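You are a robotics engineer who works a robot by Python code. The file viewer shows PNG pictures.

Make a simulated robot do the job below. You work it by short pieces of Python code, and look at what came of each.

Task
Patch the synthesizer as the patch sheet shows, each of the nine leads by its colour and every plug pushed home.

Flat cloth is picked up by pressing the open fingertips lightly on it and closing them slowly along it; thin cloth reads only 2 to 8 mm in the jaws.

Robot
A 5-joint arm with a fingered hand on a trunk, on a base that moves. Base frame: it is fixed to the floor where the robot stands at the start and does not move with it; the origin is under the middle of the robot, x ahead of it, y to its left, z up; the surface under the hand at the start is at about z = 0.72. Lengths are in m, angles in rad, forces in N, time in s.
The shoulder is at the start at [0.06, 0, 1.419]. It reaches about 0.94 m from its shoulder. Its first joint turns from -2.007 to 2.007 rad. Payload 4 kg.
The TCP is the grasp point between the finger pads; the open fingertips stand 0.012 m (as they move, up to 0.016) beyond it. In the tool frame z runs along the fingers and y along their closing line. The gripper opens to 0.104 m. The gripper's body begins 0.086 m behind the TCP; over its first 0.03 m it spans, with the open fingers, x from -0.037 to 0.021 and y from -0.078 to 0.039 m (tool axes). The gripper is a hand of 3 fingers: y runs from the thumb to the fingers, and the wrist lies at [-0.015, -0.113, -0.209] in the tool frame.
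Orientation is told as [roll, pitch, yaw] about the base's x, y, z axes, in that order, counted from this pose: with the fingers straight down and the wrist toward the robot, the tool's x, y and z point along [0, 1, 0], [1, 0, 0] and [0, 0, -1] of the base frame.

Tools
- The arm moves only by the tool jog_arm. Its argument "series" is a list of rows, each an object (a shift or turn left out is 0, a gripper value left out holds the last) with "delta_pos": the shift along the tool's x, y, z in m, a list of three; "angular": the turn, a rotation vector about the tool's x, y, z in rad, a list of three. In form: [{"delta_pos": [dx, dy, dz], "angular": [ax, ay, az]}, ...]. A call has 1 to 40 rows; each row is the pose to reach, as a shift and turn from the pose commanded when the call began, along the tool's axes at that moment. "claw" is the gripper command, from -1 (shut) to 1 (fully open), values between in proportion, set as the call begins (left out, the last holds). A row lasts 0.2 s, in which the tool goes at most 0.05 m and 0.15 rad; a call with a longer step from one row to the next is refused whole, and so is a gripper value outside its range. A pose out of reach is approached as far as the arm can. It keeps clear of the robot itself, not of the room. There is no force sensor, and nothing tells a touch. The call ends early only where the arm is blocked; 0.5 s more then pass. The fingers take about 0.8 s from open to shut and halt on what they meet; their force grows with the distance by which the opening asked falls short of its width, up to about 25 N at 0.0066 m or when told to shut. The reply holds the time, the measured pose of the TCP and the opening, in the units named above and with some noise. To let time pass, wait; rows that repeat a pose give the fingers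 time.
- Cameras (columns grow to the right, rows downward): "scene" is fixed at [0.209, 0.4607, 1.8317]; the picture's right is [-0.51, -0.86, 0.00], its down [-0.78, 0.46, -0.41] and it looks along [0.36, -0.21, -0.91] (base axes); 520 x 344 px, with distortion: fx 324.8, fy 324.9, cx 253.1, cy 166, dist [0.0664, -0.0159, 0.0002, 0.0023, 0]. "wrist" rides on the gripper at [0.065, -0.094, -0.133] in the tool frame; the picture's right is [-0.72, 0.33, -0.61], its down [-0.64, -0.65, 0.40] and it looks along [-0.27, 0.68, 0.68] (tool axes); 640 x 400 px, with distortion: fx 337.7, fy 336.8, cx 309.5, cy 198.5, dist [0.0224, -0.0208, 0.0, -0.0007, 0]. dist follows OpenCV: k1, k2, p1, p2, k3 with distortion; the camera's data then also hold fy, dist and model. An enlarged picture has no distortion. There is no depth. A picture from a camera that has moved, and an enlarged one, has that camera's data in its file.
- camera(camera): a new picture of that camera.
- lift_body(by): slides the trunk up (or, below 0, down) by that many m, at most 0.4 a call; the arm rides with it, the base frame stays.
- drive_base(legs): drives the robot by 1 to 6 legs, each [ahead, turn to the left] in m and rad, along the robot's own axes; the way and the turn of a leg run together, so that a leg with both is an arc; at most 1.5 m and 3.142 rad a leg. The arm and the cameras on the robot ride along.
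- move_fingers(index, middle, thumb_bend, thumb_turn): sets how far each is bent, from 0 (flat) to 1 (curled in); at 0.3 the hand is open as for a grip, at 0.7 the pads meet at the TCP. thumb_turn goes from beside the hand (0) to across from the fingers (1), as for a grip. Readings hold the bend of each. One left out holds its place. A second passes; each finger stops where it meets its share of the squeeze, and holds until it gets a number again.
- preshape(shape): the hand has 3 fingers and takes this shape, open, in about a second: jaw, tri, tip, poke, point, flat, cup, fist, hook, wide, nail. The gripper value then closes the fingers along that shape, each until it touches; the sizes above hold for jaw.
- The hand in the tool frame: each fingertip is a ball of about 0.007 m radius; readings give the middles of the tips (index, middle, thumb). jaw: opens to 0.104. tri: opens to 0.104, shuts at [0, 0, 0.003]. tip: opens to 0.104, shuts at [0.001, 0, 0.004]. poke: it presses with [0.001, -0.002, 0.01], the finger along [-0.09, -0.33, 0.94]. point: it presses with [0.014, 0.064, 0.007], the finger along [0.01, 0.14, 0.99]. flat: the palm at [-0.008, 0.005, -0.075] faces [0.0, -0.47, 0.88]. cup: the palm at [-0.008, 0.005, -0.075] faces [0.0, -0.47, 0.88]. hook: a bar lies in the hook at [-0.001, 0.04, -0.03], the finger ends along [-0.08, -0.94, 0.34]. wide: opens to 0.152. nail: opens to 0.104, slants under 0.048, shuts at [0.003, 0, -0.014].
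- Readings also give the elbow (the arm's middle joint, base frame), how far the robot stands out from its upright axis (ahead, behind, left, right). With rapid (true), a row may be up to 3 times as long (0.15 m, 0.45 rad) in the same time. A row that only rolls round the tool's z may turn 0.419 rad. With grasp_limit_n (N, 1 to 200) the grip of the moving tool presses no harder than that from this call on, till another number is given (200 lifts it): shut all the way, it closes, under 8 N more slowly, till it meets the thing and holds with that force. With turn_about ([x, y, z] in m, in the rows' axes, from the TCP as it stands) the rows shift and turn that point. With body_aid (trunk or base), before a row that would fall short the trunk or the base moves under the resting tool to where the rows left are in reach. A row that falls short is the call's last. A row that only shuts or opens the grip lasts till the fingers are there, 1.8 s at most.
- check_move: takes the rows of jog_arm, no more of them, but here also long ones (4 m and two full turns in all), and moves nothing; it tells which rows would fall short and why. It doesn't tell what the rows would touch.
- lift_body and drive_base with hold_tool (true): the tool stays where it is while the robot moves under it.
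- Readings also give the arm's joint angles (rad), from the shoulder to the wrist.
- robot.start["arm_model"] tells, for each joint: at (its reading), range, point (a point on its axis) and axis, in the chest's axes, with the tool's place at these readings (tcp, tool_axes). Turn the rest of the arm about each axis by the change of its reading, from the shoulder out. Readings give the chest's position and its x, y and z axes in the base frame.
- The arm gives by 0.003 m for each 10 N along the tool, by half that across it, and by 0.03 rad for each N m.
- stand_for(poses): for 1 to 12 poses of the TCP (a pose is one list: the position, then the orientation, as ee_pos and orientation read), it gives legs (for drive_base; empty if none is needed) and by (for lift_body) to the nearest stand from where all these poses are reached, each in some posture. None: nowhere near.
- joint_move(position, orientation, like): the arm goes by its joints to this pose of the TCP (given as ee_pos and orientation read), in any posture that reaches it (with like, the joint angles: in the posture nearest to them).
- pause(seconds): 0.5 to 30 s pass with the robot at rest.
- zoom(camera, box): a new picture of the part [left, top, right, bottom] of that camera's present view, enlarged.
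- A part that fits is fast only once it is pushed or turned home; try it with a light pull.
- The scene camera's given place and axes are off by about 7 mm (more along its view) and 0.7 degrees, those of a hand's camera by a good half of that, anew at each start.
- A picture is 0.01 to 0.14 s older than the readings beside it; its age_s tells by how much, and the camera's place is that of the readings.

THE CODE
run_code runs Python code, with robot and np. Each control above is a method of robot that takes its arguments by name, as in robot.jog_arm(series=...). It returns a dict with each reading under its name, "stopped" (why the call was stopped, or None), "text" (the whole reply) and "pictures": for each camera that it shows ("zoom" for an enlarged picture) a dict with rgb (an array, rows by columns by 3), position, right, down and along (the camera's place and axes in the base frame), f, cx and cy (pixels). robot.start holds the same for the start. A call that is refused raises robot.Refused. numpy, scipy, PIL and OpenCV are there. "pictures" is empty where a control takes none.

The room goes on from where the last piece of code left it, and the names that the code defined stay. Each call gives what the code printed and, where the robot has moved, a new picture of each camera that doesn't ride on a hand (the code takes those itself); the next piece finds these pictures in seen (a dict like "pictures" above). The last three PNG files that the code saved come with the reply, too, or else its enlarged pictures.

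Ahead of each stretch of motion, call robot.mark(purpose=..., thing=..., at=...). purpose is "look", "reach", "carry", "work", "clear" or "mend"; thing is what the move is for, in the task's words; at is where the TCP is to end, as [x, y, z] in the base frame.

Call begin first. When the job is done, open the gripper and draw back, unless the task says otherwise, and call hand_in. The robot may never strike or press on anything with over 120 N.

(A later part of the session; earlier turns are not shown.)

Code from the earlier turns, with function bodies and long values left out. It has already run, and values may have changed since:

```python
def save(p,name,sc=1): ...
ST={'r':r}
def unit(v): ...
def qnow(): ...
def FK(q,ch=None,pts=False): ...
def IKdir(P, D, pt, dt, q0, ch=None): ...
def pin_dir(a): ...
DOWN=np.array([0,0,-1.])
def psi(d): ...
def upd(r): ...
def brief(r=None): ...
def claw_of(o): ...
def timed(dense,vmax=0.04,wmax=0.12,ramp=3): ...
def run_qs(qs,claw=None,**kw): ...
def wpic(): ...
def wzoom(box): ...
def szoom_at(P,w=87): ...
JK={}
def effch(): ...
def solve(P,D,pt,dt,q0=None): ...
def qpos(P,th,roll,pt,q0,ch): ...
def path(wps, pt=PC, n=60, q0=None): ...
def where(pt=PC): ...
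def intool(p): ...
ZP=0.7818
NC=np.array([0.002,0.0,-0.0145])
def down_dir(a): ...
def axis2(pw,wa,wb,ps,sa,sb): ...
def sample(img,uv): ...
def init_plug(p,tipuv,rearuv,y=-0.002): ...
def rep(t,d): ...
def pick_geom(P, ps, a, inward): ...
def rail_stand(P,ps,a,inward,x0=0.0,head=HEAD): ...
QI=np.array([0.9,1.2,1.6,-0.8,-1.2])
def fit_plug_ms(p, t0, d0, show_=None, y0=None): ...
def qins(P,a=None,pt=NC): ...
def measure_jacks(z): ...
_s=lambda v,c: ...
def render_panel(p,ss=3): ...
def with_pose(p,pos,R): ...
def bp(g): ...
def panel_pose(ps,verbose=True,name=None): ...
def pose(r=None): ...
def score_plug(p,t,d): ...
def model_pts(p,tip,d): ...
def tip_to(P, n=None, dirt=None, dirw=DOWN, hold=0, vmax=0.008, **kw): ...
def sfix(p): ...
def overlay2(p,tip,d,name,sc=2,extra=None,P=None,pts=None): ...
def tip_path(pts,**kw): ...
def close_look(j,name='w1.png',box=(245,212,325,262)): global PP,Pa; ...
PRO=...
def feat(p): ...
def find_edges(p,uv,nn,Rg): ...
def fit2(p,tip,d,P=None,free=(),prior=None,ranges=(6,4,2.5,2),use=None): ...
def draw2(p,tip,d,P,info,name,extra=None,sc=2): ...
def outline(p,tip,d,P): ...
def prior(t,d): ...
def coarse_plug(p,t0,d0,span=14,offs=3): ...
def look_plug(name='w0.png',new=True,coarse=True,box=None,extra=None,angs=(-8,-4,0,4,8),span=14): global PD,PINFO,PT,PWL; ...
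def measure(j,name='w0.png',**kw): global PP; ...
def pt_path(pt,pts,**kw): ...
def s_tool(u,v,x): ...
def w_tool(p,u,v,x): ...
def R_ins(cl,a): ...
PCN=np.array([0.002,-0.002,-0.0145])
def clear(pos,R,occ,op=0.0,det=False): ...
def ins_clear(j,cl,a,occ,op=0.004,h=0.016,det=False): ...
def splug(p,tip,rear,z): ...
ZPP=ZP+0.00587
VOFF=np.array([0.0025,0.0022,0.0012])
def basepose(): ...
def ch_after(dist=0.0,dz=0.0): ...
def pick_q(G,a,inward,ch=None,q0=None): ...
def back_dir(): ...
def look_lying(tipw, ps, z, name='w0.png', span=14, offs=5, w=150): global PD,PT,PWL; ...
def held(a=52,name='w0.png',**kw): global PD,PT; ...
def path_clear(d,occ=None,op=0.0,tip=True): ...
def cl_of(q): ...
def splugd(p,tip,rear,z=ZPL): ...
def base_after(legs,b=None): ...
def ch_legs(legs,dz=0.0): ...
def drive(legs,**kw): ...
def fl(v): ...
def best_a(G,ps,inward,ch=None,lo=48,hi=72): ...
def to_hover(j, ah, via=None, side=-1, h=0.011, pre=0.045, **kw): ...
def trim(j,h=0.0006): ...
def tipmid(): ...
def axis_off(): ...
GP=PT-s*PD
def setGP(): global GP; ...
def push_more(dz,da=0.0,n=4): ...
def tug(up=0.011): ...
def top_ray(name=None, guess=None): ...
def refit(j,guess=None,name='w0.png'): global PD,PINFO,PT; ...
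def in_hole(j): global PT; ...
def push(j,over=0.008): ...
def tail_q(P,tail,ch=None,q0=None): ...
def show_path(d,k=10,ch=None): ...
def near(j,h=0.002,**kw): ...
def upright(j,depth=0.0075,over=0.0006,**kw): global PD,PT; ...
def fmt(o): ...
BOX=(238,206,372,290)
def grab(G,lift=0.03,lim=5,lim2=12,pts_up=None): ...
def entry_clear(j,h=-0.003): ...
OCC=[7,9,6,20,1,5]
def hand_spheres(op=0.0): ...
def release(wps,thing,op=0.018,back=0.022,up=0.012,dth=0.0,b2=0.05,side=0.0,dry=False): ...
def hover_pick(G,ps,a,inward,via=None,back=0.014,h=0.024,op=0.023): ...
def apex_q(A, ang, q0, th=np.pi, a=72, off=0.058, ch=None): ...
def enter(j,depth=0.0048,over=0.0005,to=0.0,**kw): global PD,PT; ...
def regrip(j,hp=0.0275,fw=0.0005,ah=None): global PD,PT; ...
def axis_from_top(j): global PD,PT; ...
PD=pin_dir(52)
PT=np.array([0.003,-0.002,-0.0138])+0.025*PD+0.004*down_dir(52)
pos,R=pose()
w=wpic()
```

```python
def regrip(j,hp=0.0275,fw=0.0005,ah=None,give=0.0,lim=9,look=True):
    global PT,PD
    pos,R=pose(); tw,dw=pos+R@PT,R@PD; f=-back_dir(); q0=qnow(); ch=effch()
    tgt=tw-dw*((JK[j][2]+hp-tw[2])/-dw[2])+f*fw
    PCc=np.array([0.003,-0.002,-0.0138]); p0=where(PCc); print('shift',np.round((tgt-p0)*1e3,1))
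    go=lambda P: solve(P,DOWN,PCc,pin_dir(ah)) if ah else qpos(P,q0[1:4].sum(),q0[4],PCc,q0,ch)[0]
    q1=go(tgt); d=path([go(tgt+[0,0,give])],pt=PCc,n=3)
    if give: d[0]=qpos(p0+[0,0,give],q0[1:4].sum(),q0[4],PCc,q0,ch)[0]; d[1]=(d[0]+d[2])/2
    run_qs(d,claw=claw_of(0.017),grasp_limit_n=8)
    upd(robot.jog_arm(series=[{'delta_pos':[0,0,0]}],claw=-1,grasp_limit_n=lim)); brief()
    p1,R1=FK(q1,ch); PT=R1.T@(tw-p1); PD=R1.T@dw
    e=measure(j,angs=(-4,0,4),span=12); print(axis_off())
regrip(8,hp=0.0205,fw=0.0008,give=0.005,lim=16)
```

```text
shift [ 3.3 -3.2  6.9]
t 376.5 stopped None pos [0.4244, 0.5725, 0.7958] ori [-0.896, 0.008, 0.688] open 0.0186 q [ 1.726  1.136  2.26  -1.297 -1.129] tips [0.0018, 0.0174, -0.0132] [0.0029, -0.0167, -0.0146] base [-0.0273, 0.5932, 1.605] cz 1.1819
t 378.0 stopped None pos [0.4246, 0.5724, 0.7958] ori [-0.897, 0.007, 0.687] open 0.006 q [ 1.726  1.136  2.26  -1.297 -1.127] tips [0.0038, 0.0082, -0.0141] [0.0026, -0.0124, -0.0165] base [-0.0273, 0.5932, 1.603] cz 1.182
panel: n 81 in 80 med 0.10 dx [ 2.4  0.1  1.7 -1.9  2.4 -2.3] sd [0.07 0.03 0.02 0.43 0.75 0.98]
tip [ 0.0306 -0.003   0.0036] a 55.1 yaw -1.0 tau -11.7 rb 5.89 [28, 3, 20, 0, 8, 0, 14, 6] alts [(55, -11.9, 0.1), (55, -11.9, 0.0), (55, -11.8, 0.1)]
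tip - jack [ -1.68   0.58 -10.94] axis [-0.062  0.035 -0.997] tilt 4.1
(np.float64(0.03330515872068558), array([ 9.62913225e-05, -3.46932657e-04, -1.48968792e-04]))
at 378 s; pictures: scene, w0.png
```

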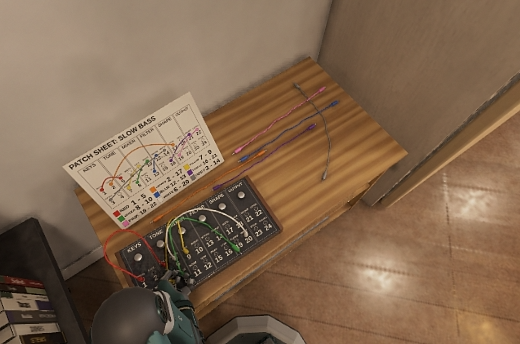

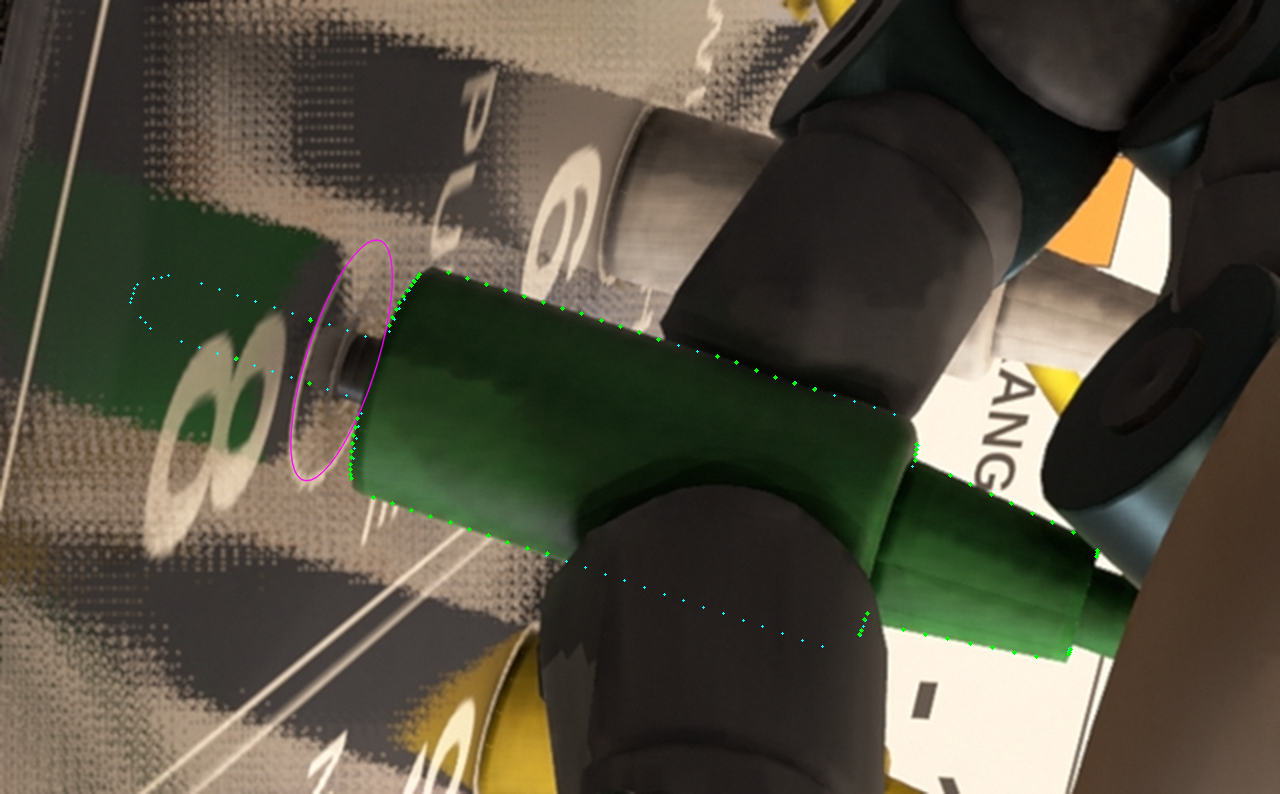

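```python
def press(dz,lat=(0,0)):
    setGP(); g0=where(GP); z0=g0[2]-pose(ST['r'])[0][2]; D=np.r_[lat,-dz]
    pt_path(GP,[g0,g0]+[g0+D*t for t in (0.25,0.5,0.72,0.9,1.0)],grasp_limit_n=25)
    z=wzoom(BOX); save(z,'w0.png',2); h=pose()[0][2]+z0; ST['give']=h-(g0[2]-dz); print('pinch height %.1f give %.1f'%((h-ZP)*1e3,ST['give']*1e3))
press(0.012)
```

```text
t 379.9 stopped None pos [0.4227, 0.5745, 0.7895] ori [-0.895, -0.001, 0.685] open 0.0051 q [ 1.723  1.161  2.243 -1.309 -1.121] tips [0.0034, 0.0087, -0.0139] [-0.0006, -0.0119, -0.0158] base [-0.0273, 0.5932, 1.603] cz 1.1823
pinch height 16.0 give 5.7
at 380 s; pictures: scene, w0.png
```

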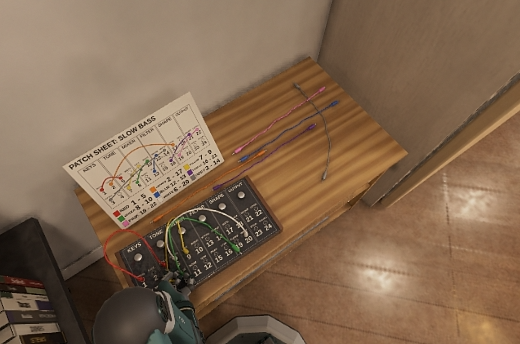

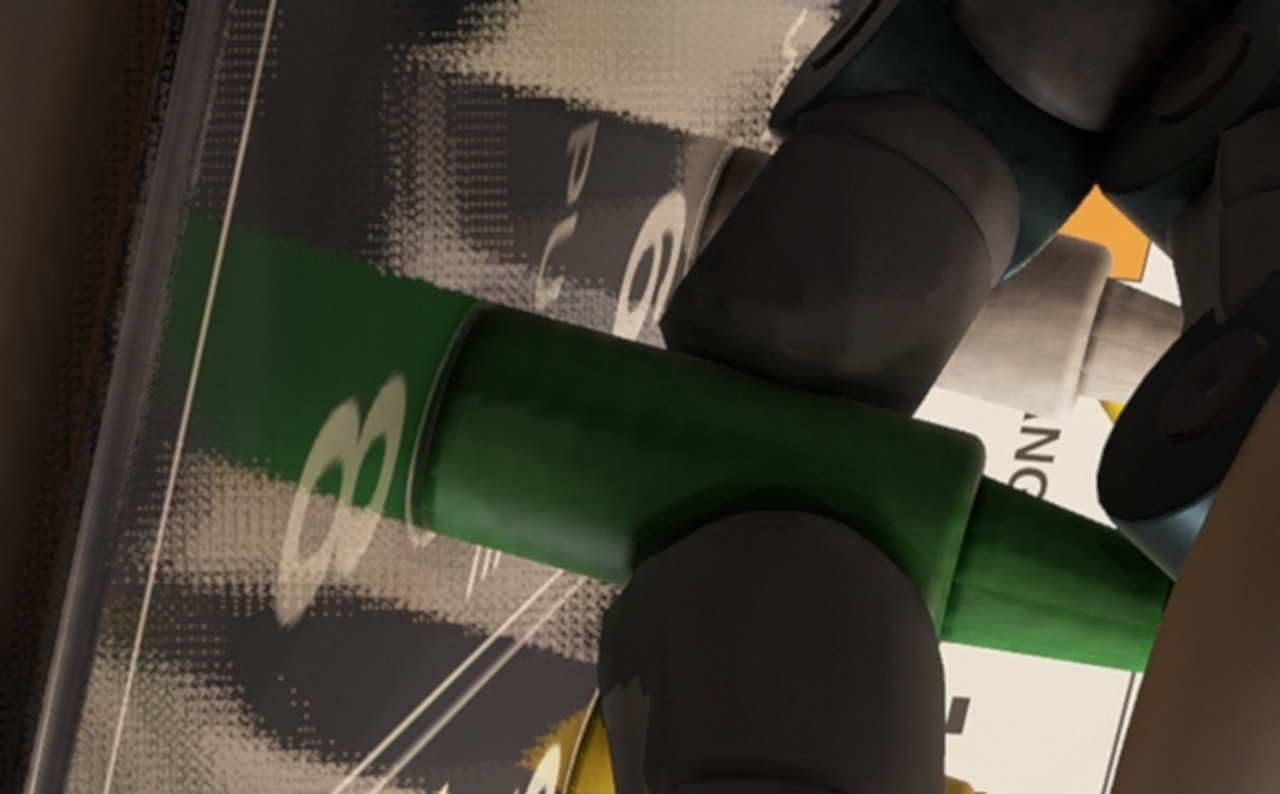

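```python
tug(0.010); OCC=[7,9,6,20,1,5,8]
z=szoom_at([0.41,0.41,0.788],w=60); save(z,'s0.png',2)
```

```text
t 381.2 stopped None pos [0.4241, 0.5747, 0.7937] ori [-0.892, 0.007, 0.689] open 0.0045 q [ 1.724  1.143  2.255 -1.297 -1.124] tips [0.0033, 0.0089, -0.0123] [0.0019, -0.0124, -0.0151] base [-0.0273, 0.5932, 1.605] cz 1.1829
rose 4.2 mm
at 381 s; pictures: scene, w0.png, s0.png
```

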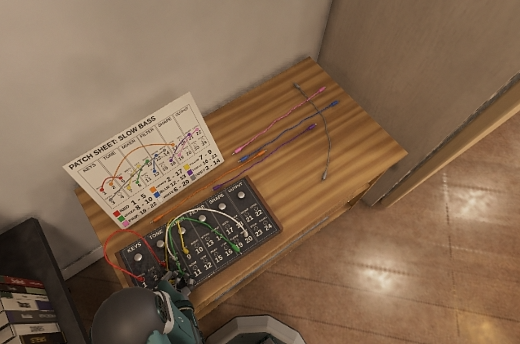

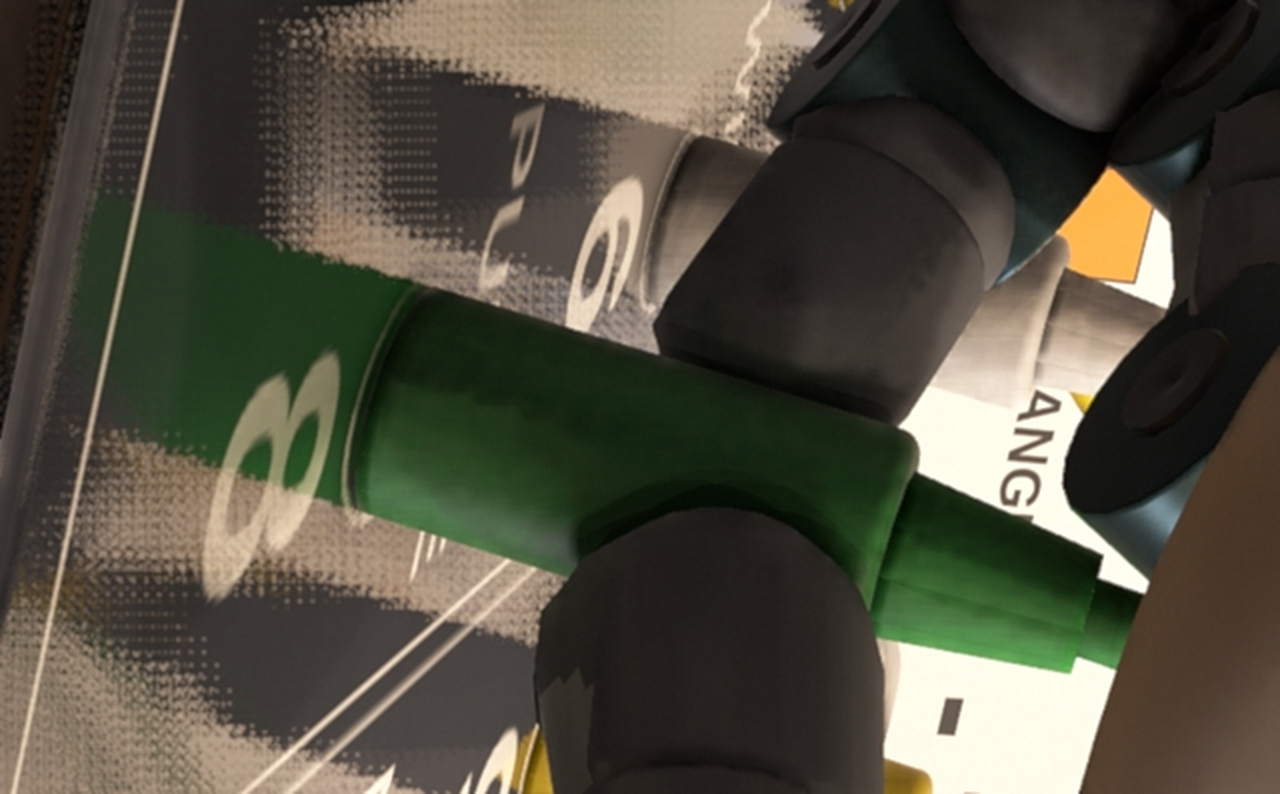

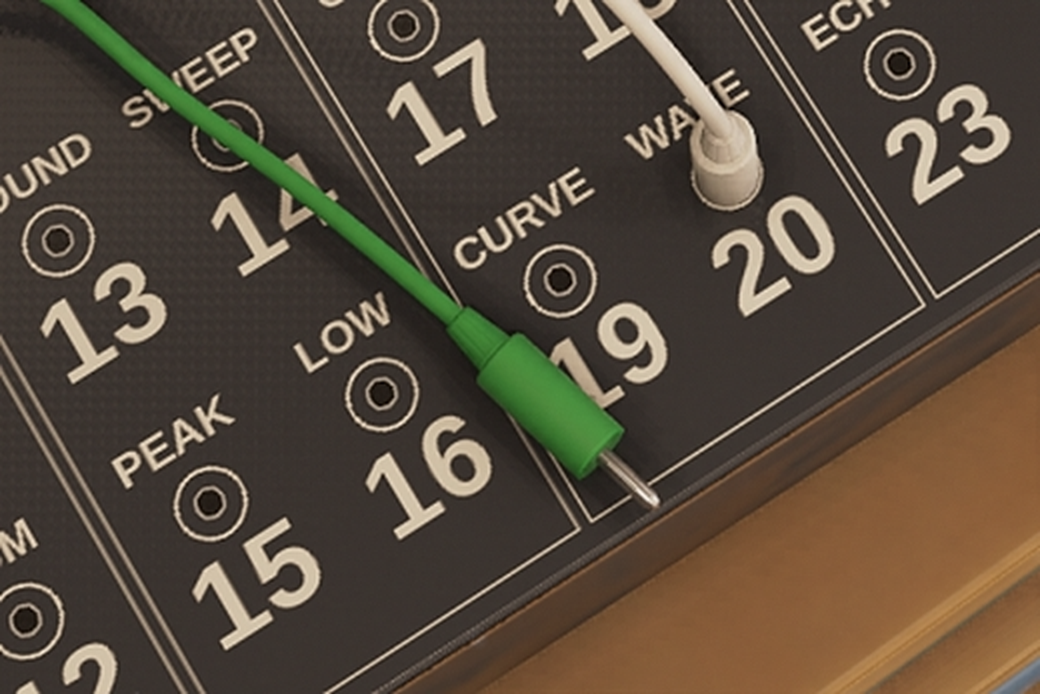

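```python
GT,GPS=splug(z,(660,508),(498,357),ZPP); GG=GT-0.031*psi(GPS)
for legs in ([[0.06,-0.9]],[[0.08,-0.8]],[[0.1,-0.7]]):
  for dz in (0,-0.1):
    ch=ch_legs(legs,dz); print(legs,dz,np.round(base_after(legs),3))
    for a in (50,54):
        q,e,ps=pick_q(GG,a,True,ch); q2,e2,_=pick_q(GG-0.014*psi(GPS)+[0,0,0.024],a,True,ch); p,R=FK(q,ch); print('  ',a,np.round(q,2),'%.4f psi %.1f'%(e,ps),np.round(q2,2),'%.4f'%e2,fmt(clear(p,R,OCC,0.019,True)))
    q,e=IKdir(JK[10]+[0,0,0.013],DOWN,PCN,pin_dir(51),QI,ch); p,R=FK(q,ch); print('   ins',np.round(q,2),'%.4f cl %.1f'%(e,np.degrees(np.arctan2(R[1,1],R[0,1]))),fmt(clear(p,R,OCC,0,True)))
```

```text
tip [0.3744 0.4017 0.7877] psi -163.0 len 0.0400
[[0.06, -0.9]] 0 [-0.004  0.646  0.705]
   50 [ 1.29  1.62  0.67  1.77 -2.19] 0.0000 psi -163.5 [ 1.26  1.57  0.68  1.8  -2.19] 0.0000 {20: -0.1, 'panel': -1.6}
   54 [ 1.29  1.55  0.79  1.67 -2.26] 0.0000 psi -161.0 [ 1.26  1.5   0.8   1.71 -2.26] 0.0000 {20: 0.8, 'panel': -1.8}
   ins [ 1.05  1.16  2.2  -1.26 -1.12] 0.0000 cl 26.1 {9: 10.4, 6: 9.4, 'panel': 4.3}
[[0.06, -0.9]] -0.1 [-0.004  0.646  0.705]
   50 [ 1.29  1.32  0.97  1.76 -2.19] 0.0000 psi -163.5 [ 1.26  1.29  0.95  1.81 -2.19] 0.0000 {20: -0.1, 'panel': -1.6}
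   54 [ 1.29  1.27  1.04  1.69 -2.26] 0.0000 psi -161.0 [ 1.26  1.24  1.02  1.75 -2.26] 0.0000 {20: 0.8, 'panel': -1.8}
   ins [ 1.05  0.82  2.39 -1.11 -1.12] 0.0000 cl 26.0 {9: 10.4, 6: 9.4, 'panel': 4.3}
[[0.08, -0.8]] 0 [0.001 0.666 0.805]
   50 [ 1.43  1.72  0.45  1.88 -2.19] 0.0000 psi -166.0 [ 1.41  1.67  0.47  1.91 -2.19] 0.0000 {20: -1.5, 'panel': -1.6}
   54 [ 1.43  1.62  0.63  1.76 -2.26] 0.0000 psi -163.5 [ 1.41  1.58  0.65  1.79 -2.26] 0.0000 {20: -0.6, 'panel': -1.8}
   ins [ 1.2   1.16  2.18 -1.23 -1.12] 0.0000 cl 23.3 {9: 10.1, 6: 11.2, 'panel': 4.3}
[[0.08, -0.8]] -0.1 [0.001 0.666 0.805]
   50 [ 1.43  1.37  0.85  1.83 -2.19] 0.0000 psi -166.0 [ 1.41  1.35  0.83  1.88 -2.19] 0.0000 {20: -1.5, 'panel': -1.6}
   54 [ 1.43  1.32  0.94  1.75 -2.26] 0.0000 psi -163.5 [ 1.41  1.29  0.91  1.8  -2.26] 0.0000 {20: -0.6, 'panel': -1.8}
   ins [ 1.2   0.82  2.36 -1.09 -1.12] 0.0000 cl 23.3 {9: 10.1, 6: 11.2, 'panel': 4.3}
[[0.1, -0.7]] 0 [0.003 0.686 0.905]
   50 [ 1.57  1.83  0.21  1.98 -2.2 ] 0.0254 psi -167.9 [ 1.54  1.78  0.24  2.01 -2.2 ] 0.0233 {20: -0.2, 'panel': 0.1}
   54 [ 1.57  1.82  0.21  1.97 -2.26] 0.0021 psi -165.7 [ 1.55  1.77  0.26  1.99 -2.26] 0.0000 {20: -1.7, 'panel': -1.6}
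   ins [ 1.35  1.15  2.14 -1.2  -1.12] 0.0000 cl 20.7 {9: 9.4, 6: 12.4, 'panel': 4.3}
[[0.1, -0.7]] -0.1 [0.003 0.686 0.905]
   50 [ 1.57  1.46  0.68  1.92 -2.19] 0.0000 psi -168.2 [ 1.55  1.44  0.65  1.97 -2.19] 0.0000 {20: -2.7, 'panel': -1.6}
   54 [ 1.57  1.39  0.78  1.83 -2.26] 0.0000 psi -165.7 [ 1.55  1.37  0.76  1.88 -2.26] 0.0000 {20: -1.9, 'panel': -1.8}
   ins [ 1.35  0.83  2.33 -1.06 -1.12] 0.0000 cl 20.7 {9: 9.4, 6: 12.4, 'panel': 4.3}
at 381 s; pictures: none, as the robot has not moved
```

```python
GG=GT-0.0325*psi(GPS)
release([(np.array([0.385,0.53,0.95]),np.pi,-2.0)],'green plug in jack 8',back=0.014,up=0.022,b2=0.025,dth=0.05,op=0.018)
robot.mark(purpose='reach',thing='second green plug',at=fl(GG))
drive([[0.035,-0.8]],hold_tool=True)
z=szoom_at([0.41,0.41,0.788],w=60); save(z,'s0.png',2)
print(pick_q(GG,52,True))
```

```text
least room {7: 4.1, 5: 18.1, 8: -2.4, 'panel': 11.8}
t 385.4 stopped None pos [0.3908, 0.5191, 0.9386] ori [0.001, 0.645, 1.782] open 0.0185 q [ 1.827  0.56   2.004  0.578 -2.002] tips [0.003, 0.0158, -0.014] [0.002, -0.0172, -0.0152] base [-0.0273, 0.5932, 1.605] cz 1.1829
t 392.4 stopped None pos [0.3912, 0.5241, 0.9384] ori [0.002, 0.645, 1.785] open 0.0185 q [ 1.096  0.469  2.18   0.494 -2.065] tips [0.003, 0.0158, -0.014] [0.002, -0.0172, -0.0152] base [-0.0134, 0.6248, 0.812] cz 1.1832
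(array([ 1.34387522,  1.59768292,  0.69279763,  1.74086629, -2.22729868]), np.float64(2.9261038037020626e-11), np.float64(-159.55522090083522))
at 392 s; pictures: scene, s0.png
```

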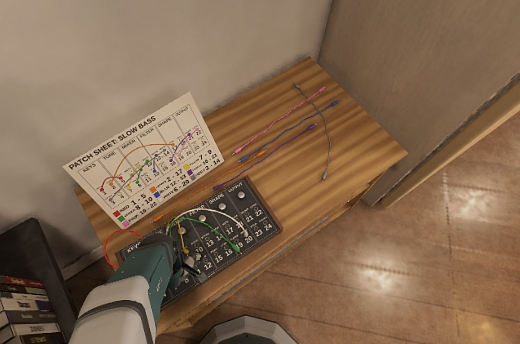

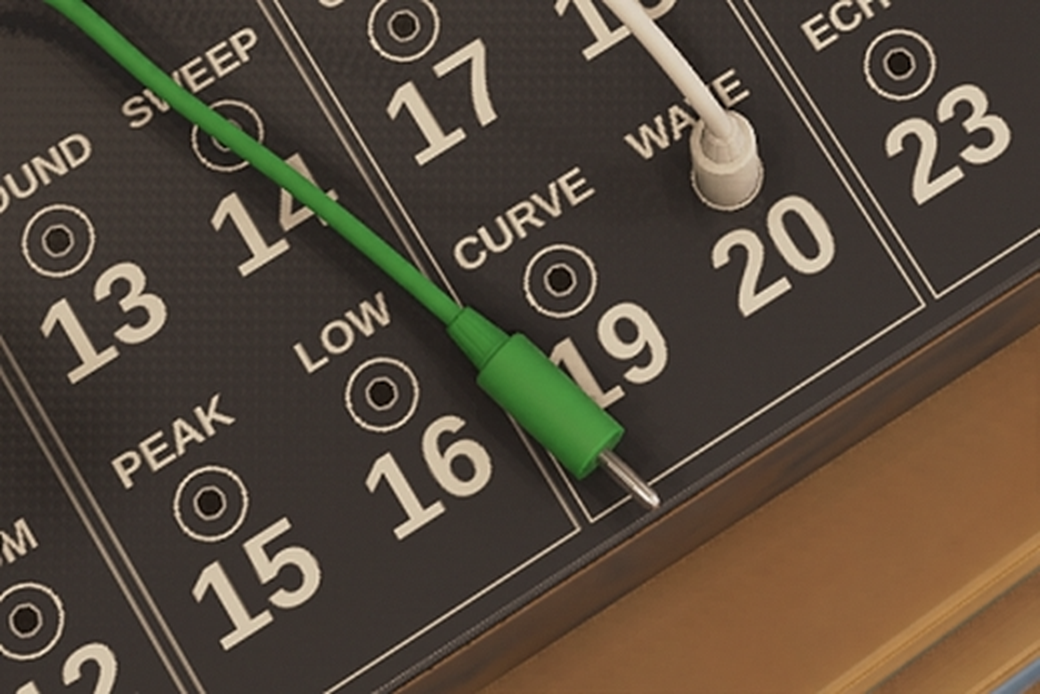

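```python
side=psi(GPS-90)*0.002
hover_pick(GG+side,GPS,52,True,back=0.004,h=0.026,op=0.019)
PP=[wzoom([120,230,390,399]),wzoom([330,240,586,400])]
w=wpic(); save(w,'w1.png',2)
pos,R=panel_pose(PP)
zz=wzoom([245,225,395,319]); pt=intool(zz); draw2(pt,R.T@(GT-pos),R.T@psi(GPS),PRO,None,'w0.png'); print(where(NC),GG)
```

```text
least clearance (np.float64(0.009), 20, 59) lowest tip 0.0352
hand psi -159.0
t 394.8 stopped None pos [0.403, 0.4102, 0.8004] ori [0.662, -0.002, 1.935] open 0.0195 q [ 1.339  1.524  0.764  1.744 -2.229] tips [0.0025, 0.0176, -0.0141] [0.002, -0.0172, -0.0152] base [-0.0134, 0.6248, 0.814] cz 1.1833
panel: n 116 in 113 med 0.17 dx [-0.1  1.1 -0.5 -0.2  1.5  0.5] sd [0.02 0.02 0.04 0.84 0.74 0.33]
[0.40833496 0.41301403 0.81315129] [0.4054804  0.41121013 0.78767   ]
at 395 s; pictures: scene, w1.png, w0.png
```

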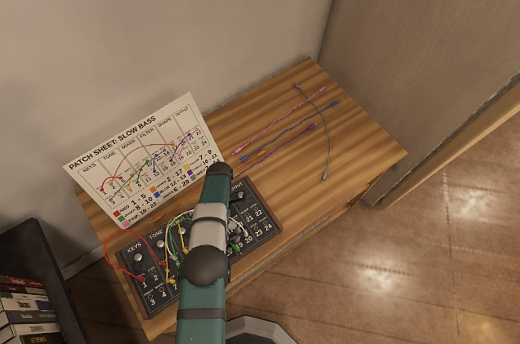

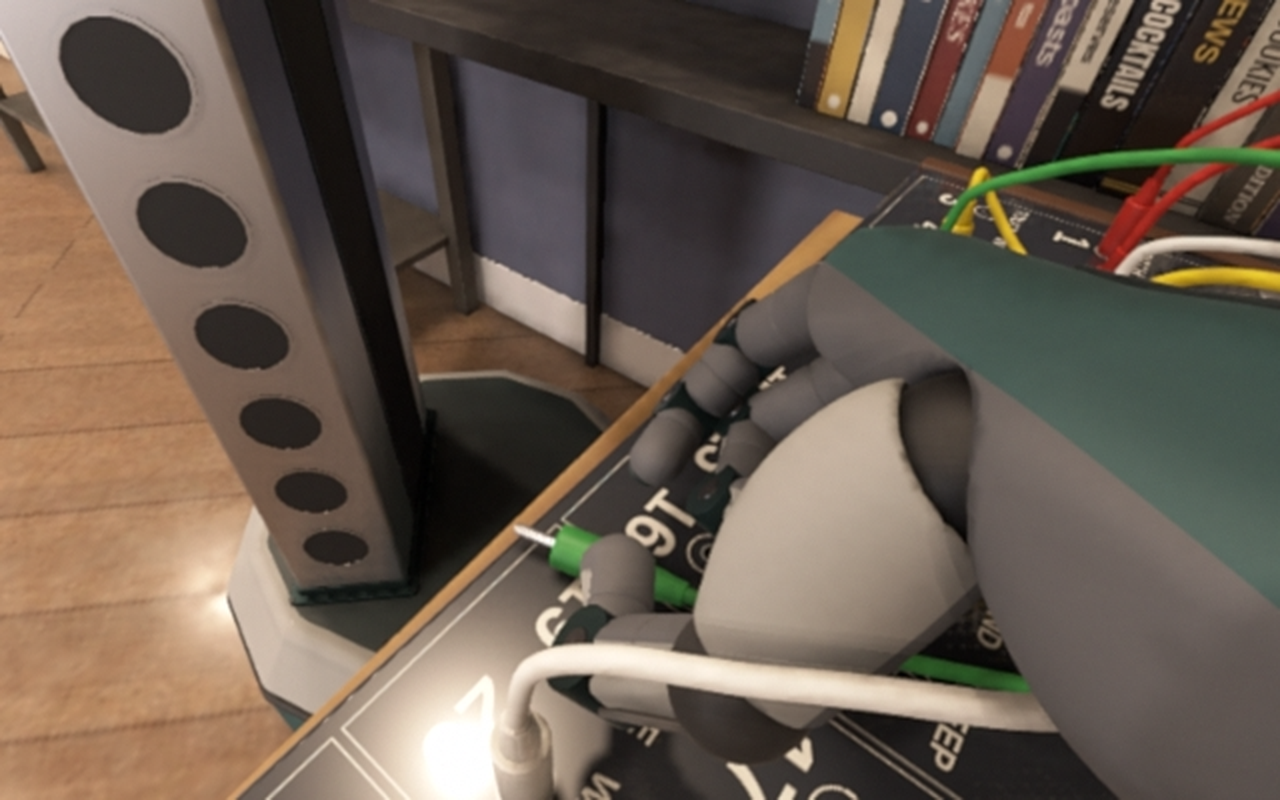

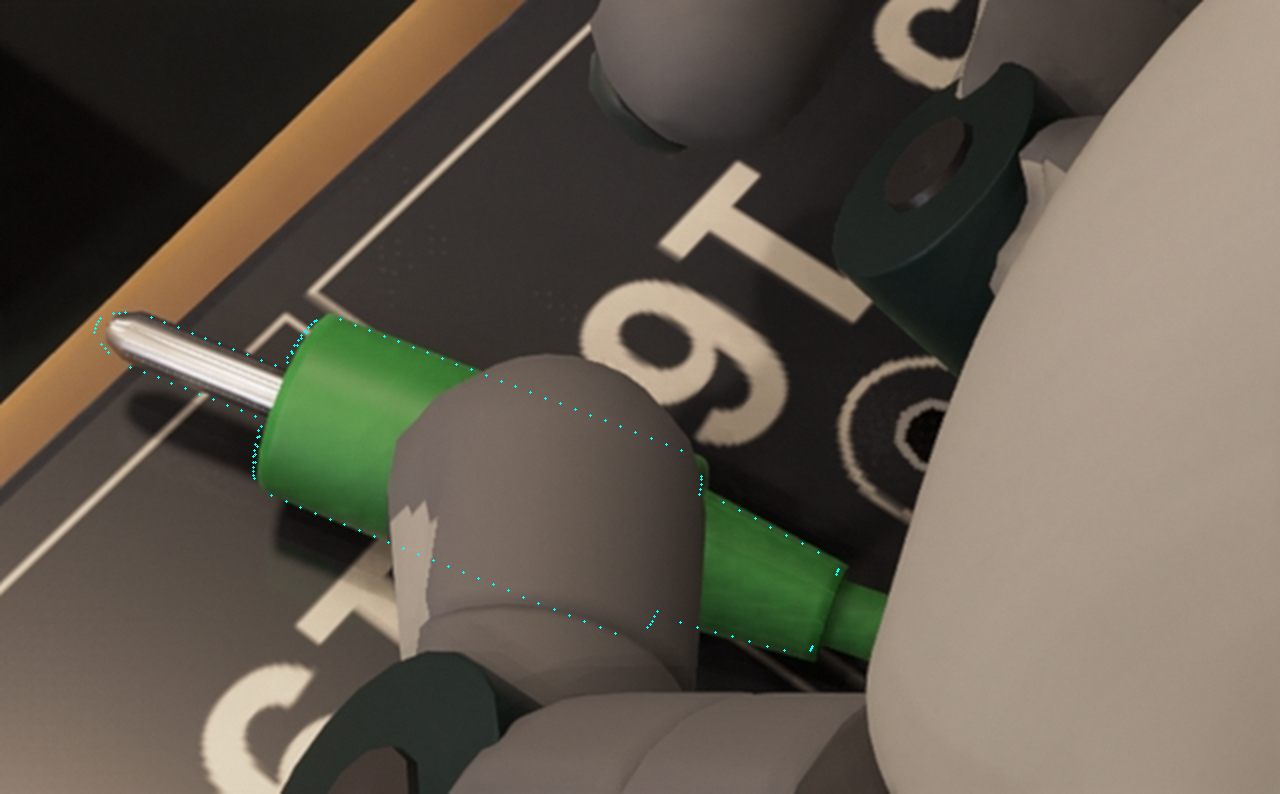

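```python
brief()
save(robot.camera(camera='scene')['pictures']['scene'],'s0.png',2)
save(wpic(),'w0.png',2)
z=szoom_at([0.45,0.45,ZP],w=130); save(z,'s1.png',2)
```

```text
t 394.8 stopped None pos [0.403, 0.4102, 0.8004] ori [0.662, -0.002, 1.935] open 0.0195 q [ 1.339  1.524  0.764  1.744 -2.229] tips [0.0025, 0.0176, -0.0141] [0.002, -0.0172, -0.0152] base [-0.0134, 0.6248, 0.814] cz 1.1833
at 395 s; pictures: s0.png, w0.png, s1.png
```

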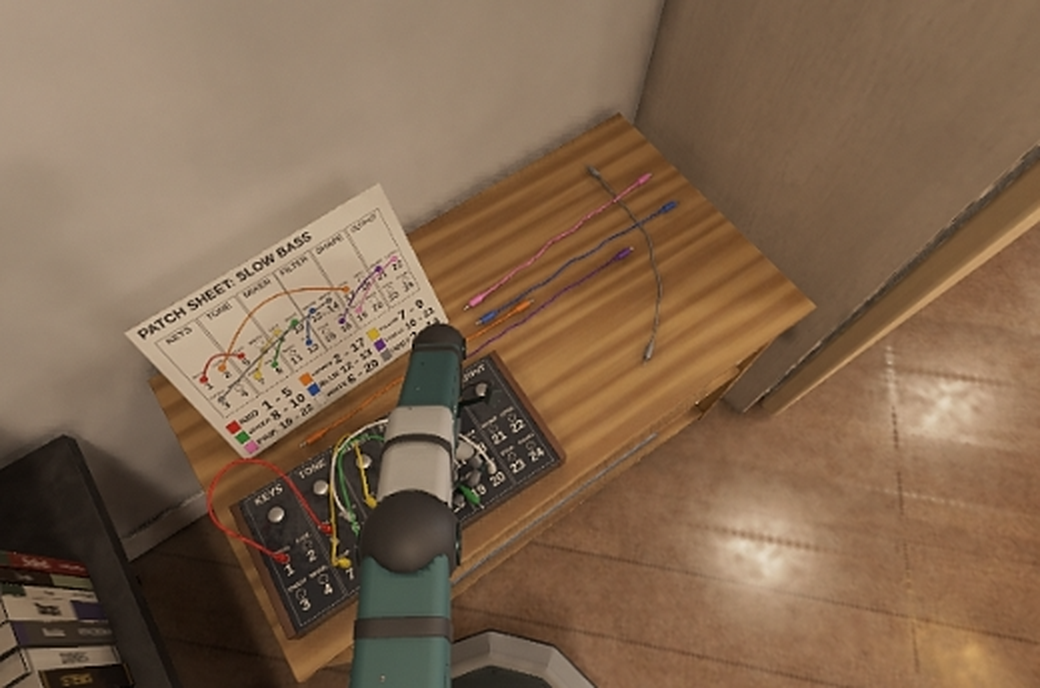

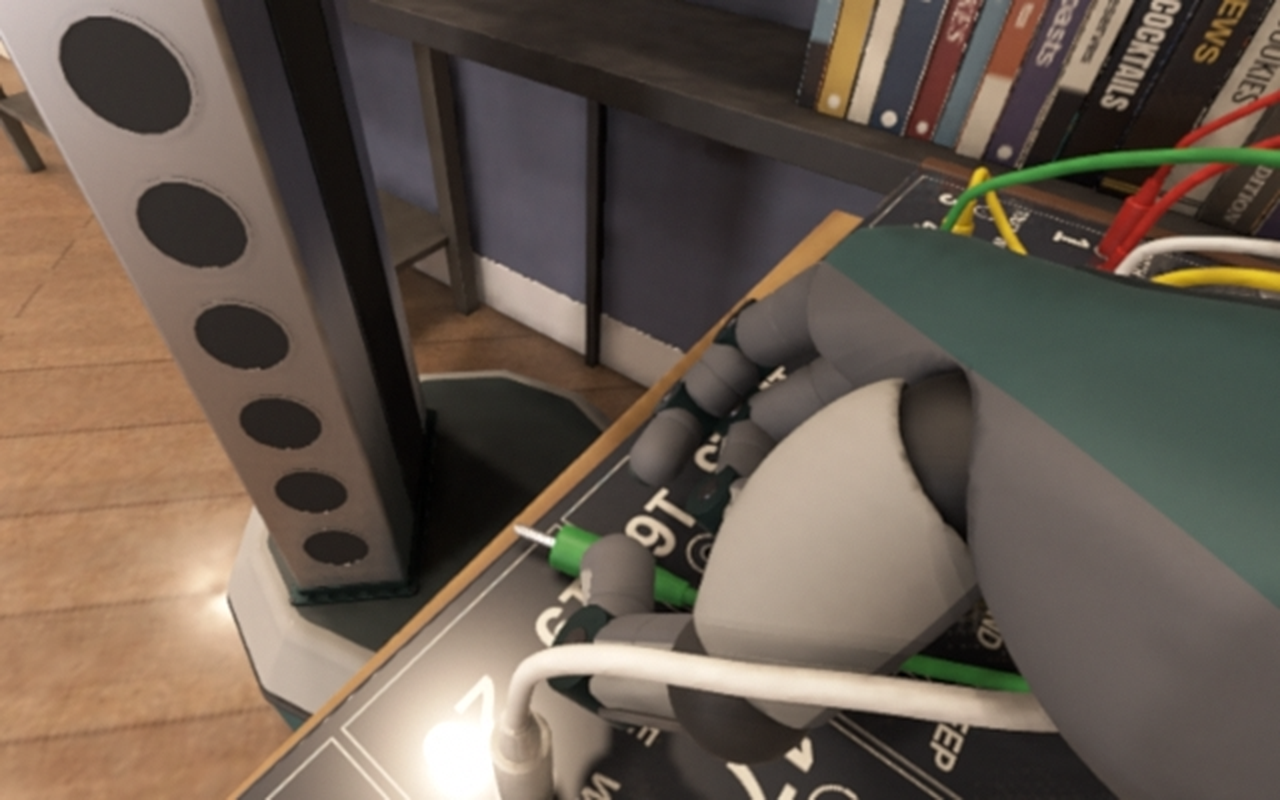

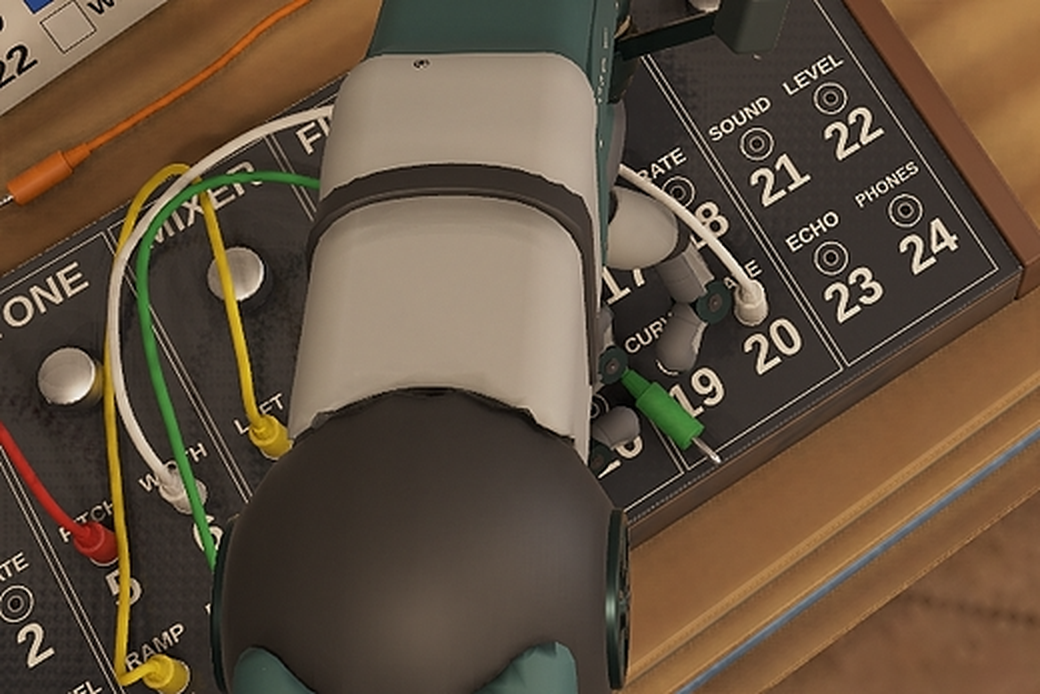

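```python
G=GG+psi(GPS-90)*0.002+[0,0,0.0001]; print(G,where(NC))
robot.mark(purpose='reach',thing="green lead's free plug",at=fl(G))
grab(G,lift=0.025)
held(a=54)
save(wpic(),'w1.png',2)
z=szoom_at([0.45,0.45,ZP],w=130); save(z,'s1.png',2)
```

```text
[0.40489522 0.4131226  0.78777   ] [0.40833496 0.41301403 0.81315129]
t 396.6 stopped None pos [0.3975, 0.4116, 0.7766] ori [0.661, -0.001, 1.933] open 0.0195 q [ 1.34   1.585  0.716  1.73  -2.229] tips [0.0025, 0.0176, -0.0141] [0.002, -0.0172, -0.0152] base [-0.0134, 0.6248, 0.814] cz 1.1832
down at [0.4044 0.4142 0.7893]
t 397.9 stopped None pos [0.3975, 0.4116, 0.7765] ori [0.661, -0.001, 1.933] open 0.0085 q [ 1.34   1.585  0.716  1.73  -2.229] tips [0.0035, 0.0105, -0.0144] [0.0033, -0.0134, -0.0161] base [-0.0134, 0.6248, 0.814] cz 1.1832
t 399.2 stopped None pos [0.3974, 0.4105, 0.8011] ori [0.661, -0.001, 1.933] open 0.0052 q [ 1.34   1.503  0.81   1.719 -2.231] tips [0.0043, 0.0094, -0.0133] [0.0023, -0.0118, -0.015] base [-0.0134, 0.6248, 0.814] cz 1.1832
tip [ 0.0275 -0.002   0.0052] a 55.8 yaw -0.5 tau -10.5 rb 5.94 [27, 14, 17, 0, 6, 5, 9, 0] alts [(51, -10.6, 0.0), (50, -10.5, -0.2), (49, -11.1, -1.9), (47, -9.2, -2.5), (41, -16.7, -0.7)]
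pinch to tip 32.2 mm, axis off the pinch [-1.1  0.3  1.6]
at 399 s; pictures: scene, w0.png, w1.png, s1.png
```

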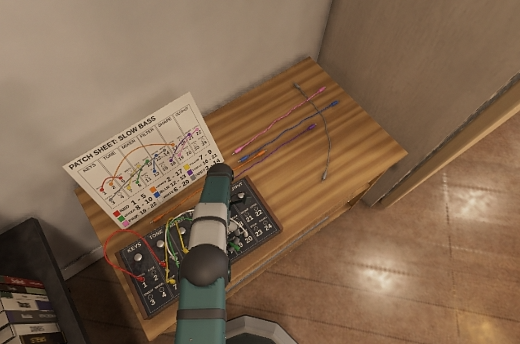

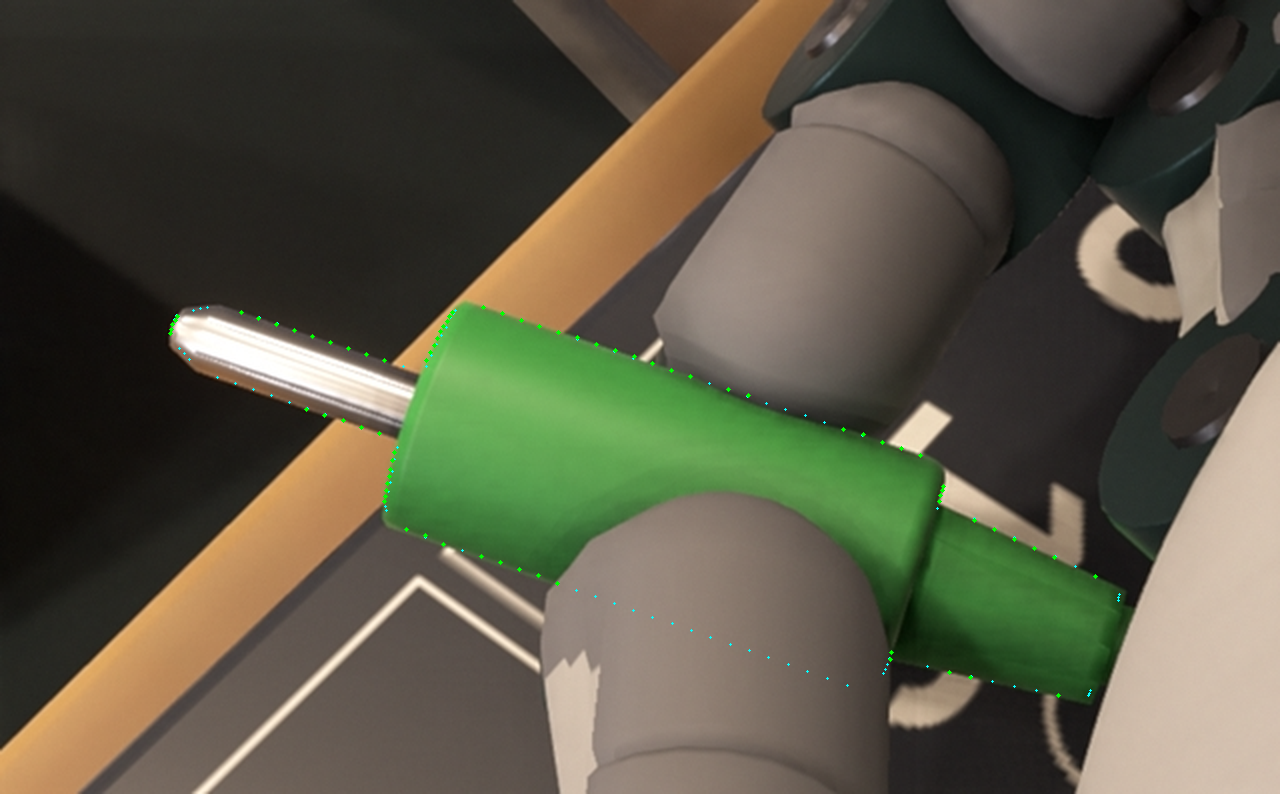

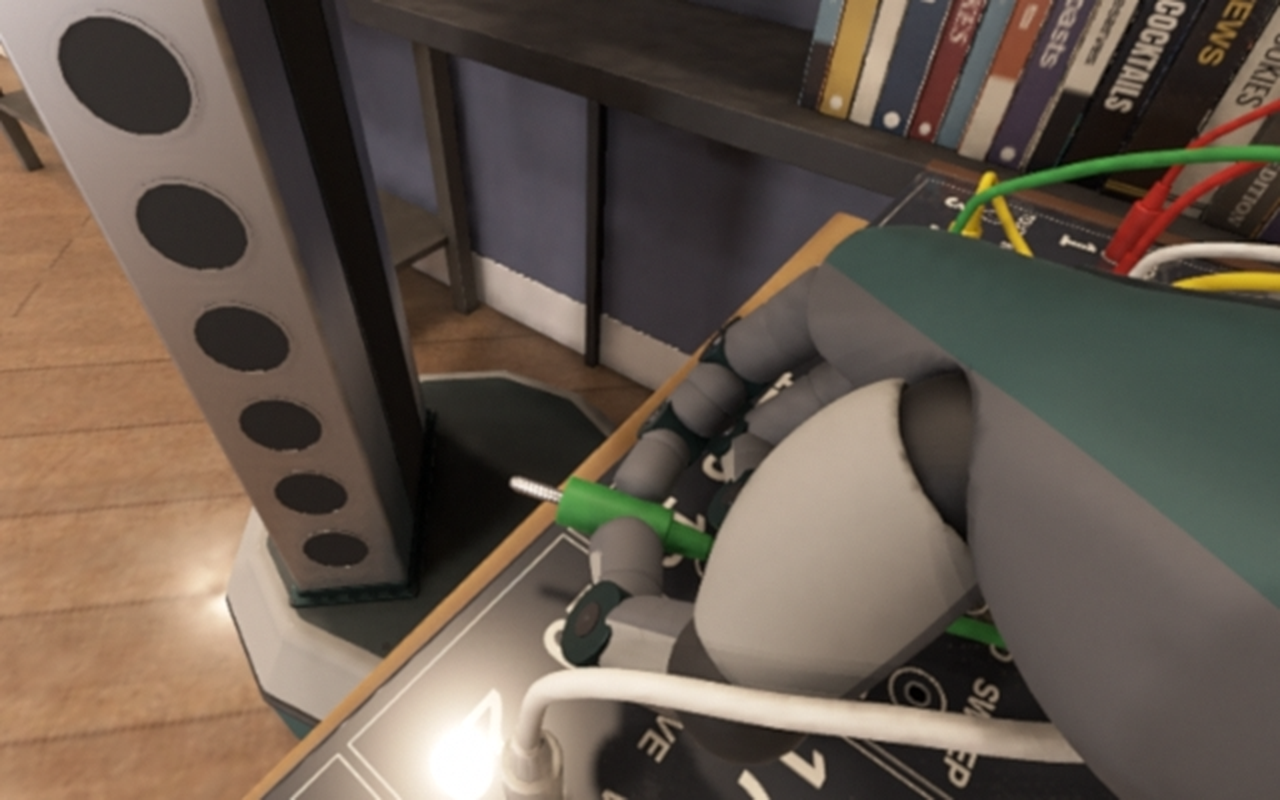

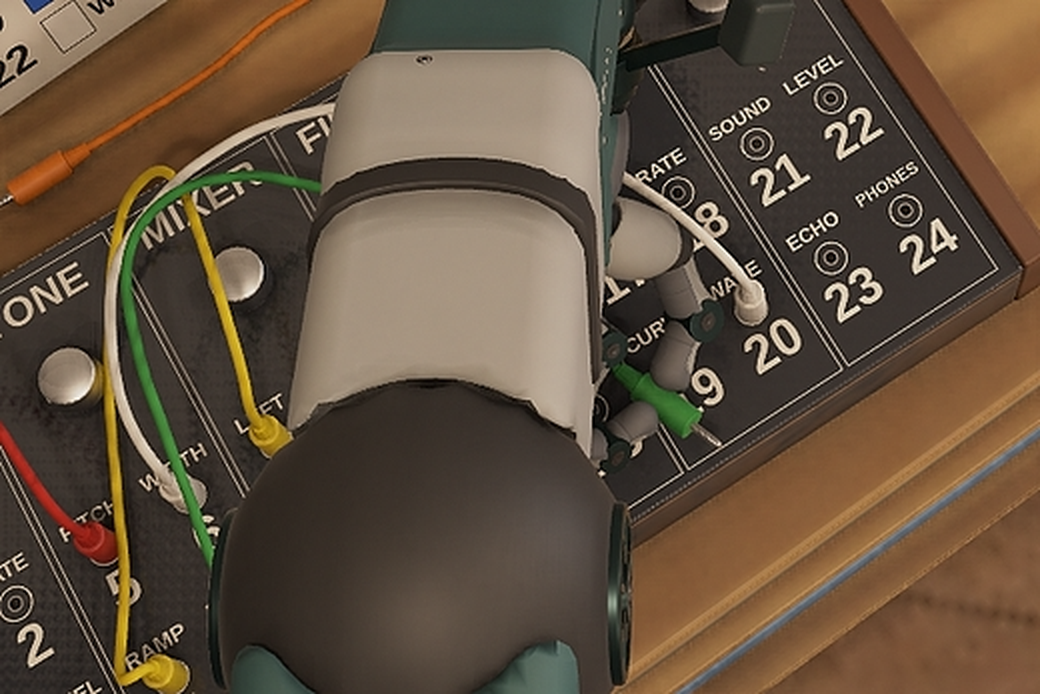

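```python
for ah in (48,51,54,56):
    qh=solve(JK[10]+[0,0,0.0],DOWN,PT,pin_dir(ah),QI); p,R=FK(qh,effch())
    print(ah,np.round(qh,2),'th %.2f cl %.1f'%(qh[1:4].sum(),cl_of(qh)),fmt(clear(p+VOFF*0,R,OCC,0,True)),'|',fmt(clear(p+[0,0,-0.016],R,OCC,0,True)))
qh=solve(JK[10]+[-0.001,-0.005,0.011],DOWN,PT,pin_dir(54),QI); th,ro=qh[1:4].sum(),qh[4]; ph=FK(qh,effch()); ph=ph[0]+ph[1]@NC
via=[(np.array([0.41,0.425,0.86]),3.85,-2.15),(np.array([0.43,0.45,0.92]),3.2,-1.8),(np.array([0.46,0.48,0.90]),2.55,ro-0.2)]
d=path(via+[(ph+[-0.003,-0.016,0.045],th+0.08,ro-0.03),(ph+[0,-0.006,0.011],th+0.02,ro-0.008),qh],pt=NC); path_clear(d); show_path(d,6)
```

```text
48 [ 1.12  1.07  2.21 -1.15 -1.07] th 2.14 cl 26.8 {9: 18.0} | {9: 11.4, 6: 16.2, 'panel': 7.4}
51 [ 1.12  1.09  2.22 -1.21 -1.12] th 2.10 cl 28.4 {9: 15.7} | {9: 10.2, 6: 11.2, 'panel': 7.5}
54 [ 1.11  1.12  2.22 -1.28 -1.16] th 2.06 cl 29.8 {9: 13.4, 6: 19.7} | {9: 8.4, 6: 6.4, 8: 18.9, 'panel': 7.5}
56 [ 1.11  1.14  2.22 -1.32 -1.18] th 2.03 cl 30.7 {9: 12.0, 6: 16.9} | {9: 6.4, 6: 3.3, 8: 15.5, 'panel': 7.5}
least clearance (np.float64(0.01), 20, 0) lowest tip 0.0110
[0.404 0.413 0.814] tail [ 0.93  0.36 -0.06] [ 1.34  1.5   0.81  1.72 -2.23] th 4.03
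[0.409 0.424 0.855] tail [ 0.94  0.34 -0.  ] [ 1.31  1.25  1.14  1.49 -2.16] th 3.88
[0.415 0.432 0.884] tail [0.95 0.29 0.09] [ 1.29  1.05  1.39  1.25 -2.07] th 3.68
[0.422 0.44  0.908] tail [0.95 0.23 0.22] [ 1.27  0.86  1.61  0.98 -1.95] th 3.46
[0.429 0.449 0.92 ] tail [0.91 0.17 0.38] [ 1.25  0.73  1.8   0.7  -1.82] th 3.23
[0.438 0.459 0.918] tail [0.84 0.1  0.54] [ 1.23  0.66  1.96  0.4  -1.67] th 3.02
[0.449 0.469 0.911] tail [0.71 0.03 0.7 ] [ 1.2   0.63  2.09  0.09 -1.52] th 2.80
[0.459 0.479 0.902] tail [ 0.54 -0.02  0.84] [ 1.18  0.65  2.2  -0.26 -1.38] th 2.58
[0.466 0.485 0.889] tail [ 0.3  -0.03  0.95] [ 1.17  0.74  2.3  -0.71 -1.26] th 2.33
[0.471 0.492 0.866] tail [ 0.09 -0.03  1.  ] [ 1.16  0.9   2.31 -1.08 -1.18] th 2.13
[0.473 0.507 0.825] tail [ 0.02 -0.02  1.  ] [ 1.13  1.08  2.24 -1.26 -1.16] th 2.06
at 399 s; pictures: none, as the robot has not moved
```

```python
robot.mark(purpose='carry',thing="green lead's second plug to jack 10",at=fl(JK[10]+[0,0,0.03]))
via=[(np.array([0.405,0.436,0.855]),3.88,-2.16),(np.array([0.425,0.46,0.915]),3.2,-1.8),(np.array([0.46,0.485,0.90]),2.5,-1.34)]
d=path(via,pt=NC); path_clear(d)
run_qs(timed(d))
save(wpic(),'w1.png',2)
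z=szoom_at([0.47,0.5,0.83],w=150); save(z,'s1.png',2)
look_plug()
```

```text
least clearance (np.float64(0.01), 20, 0) lowest tip 0.0529
t 403.0 stopped None pos [0.4653, 0.4738, 0.8901] ori [-0.679, 0.382, 0.64] open 0.0052 q [ 1.169  0.656  2.251 -0.408 -1.342] tips [0.0047, 0.0079, -0.0143] [0.0031, -0.0125, -0.0151] base [-0.0134, 0.6248, 0.814] cz 1.1833
tip [ 0.0304 -0.0034  0.0004] a 62.3 yaw 0.2 tau -5.7 rb 5.89 [22, 19, 20, 0, 7, 3, 14, 0] alts [(53, -8.8, 0.2), (47, -2.9, 2.1), (46, -2.8, 2.0), (36, -17.3, 8.9), (36, -17.4, 8.9)]
at 403 s; pictures: scene, w1.png, s1.png, w0.png
```

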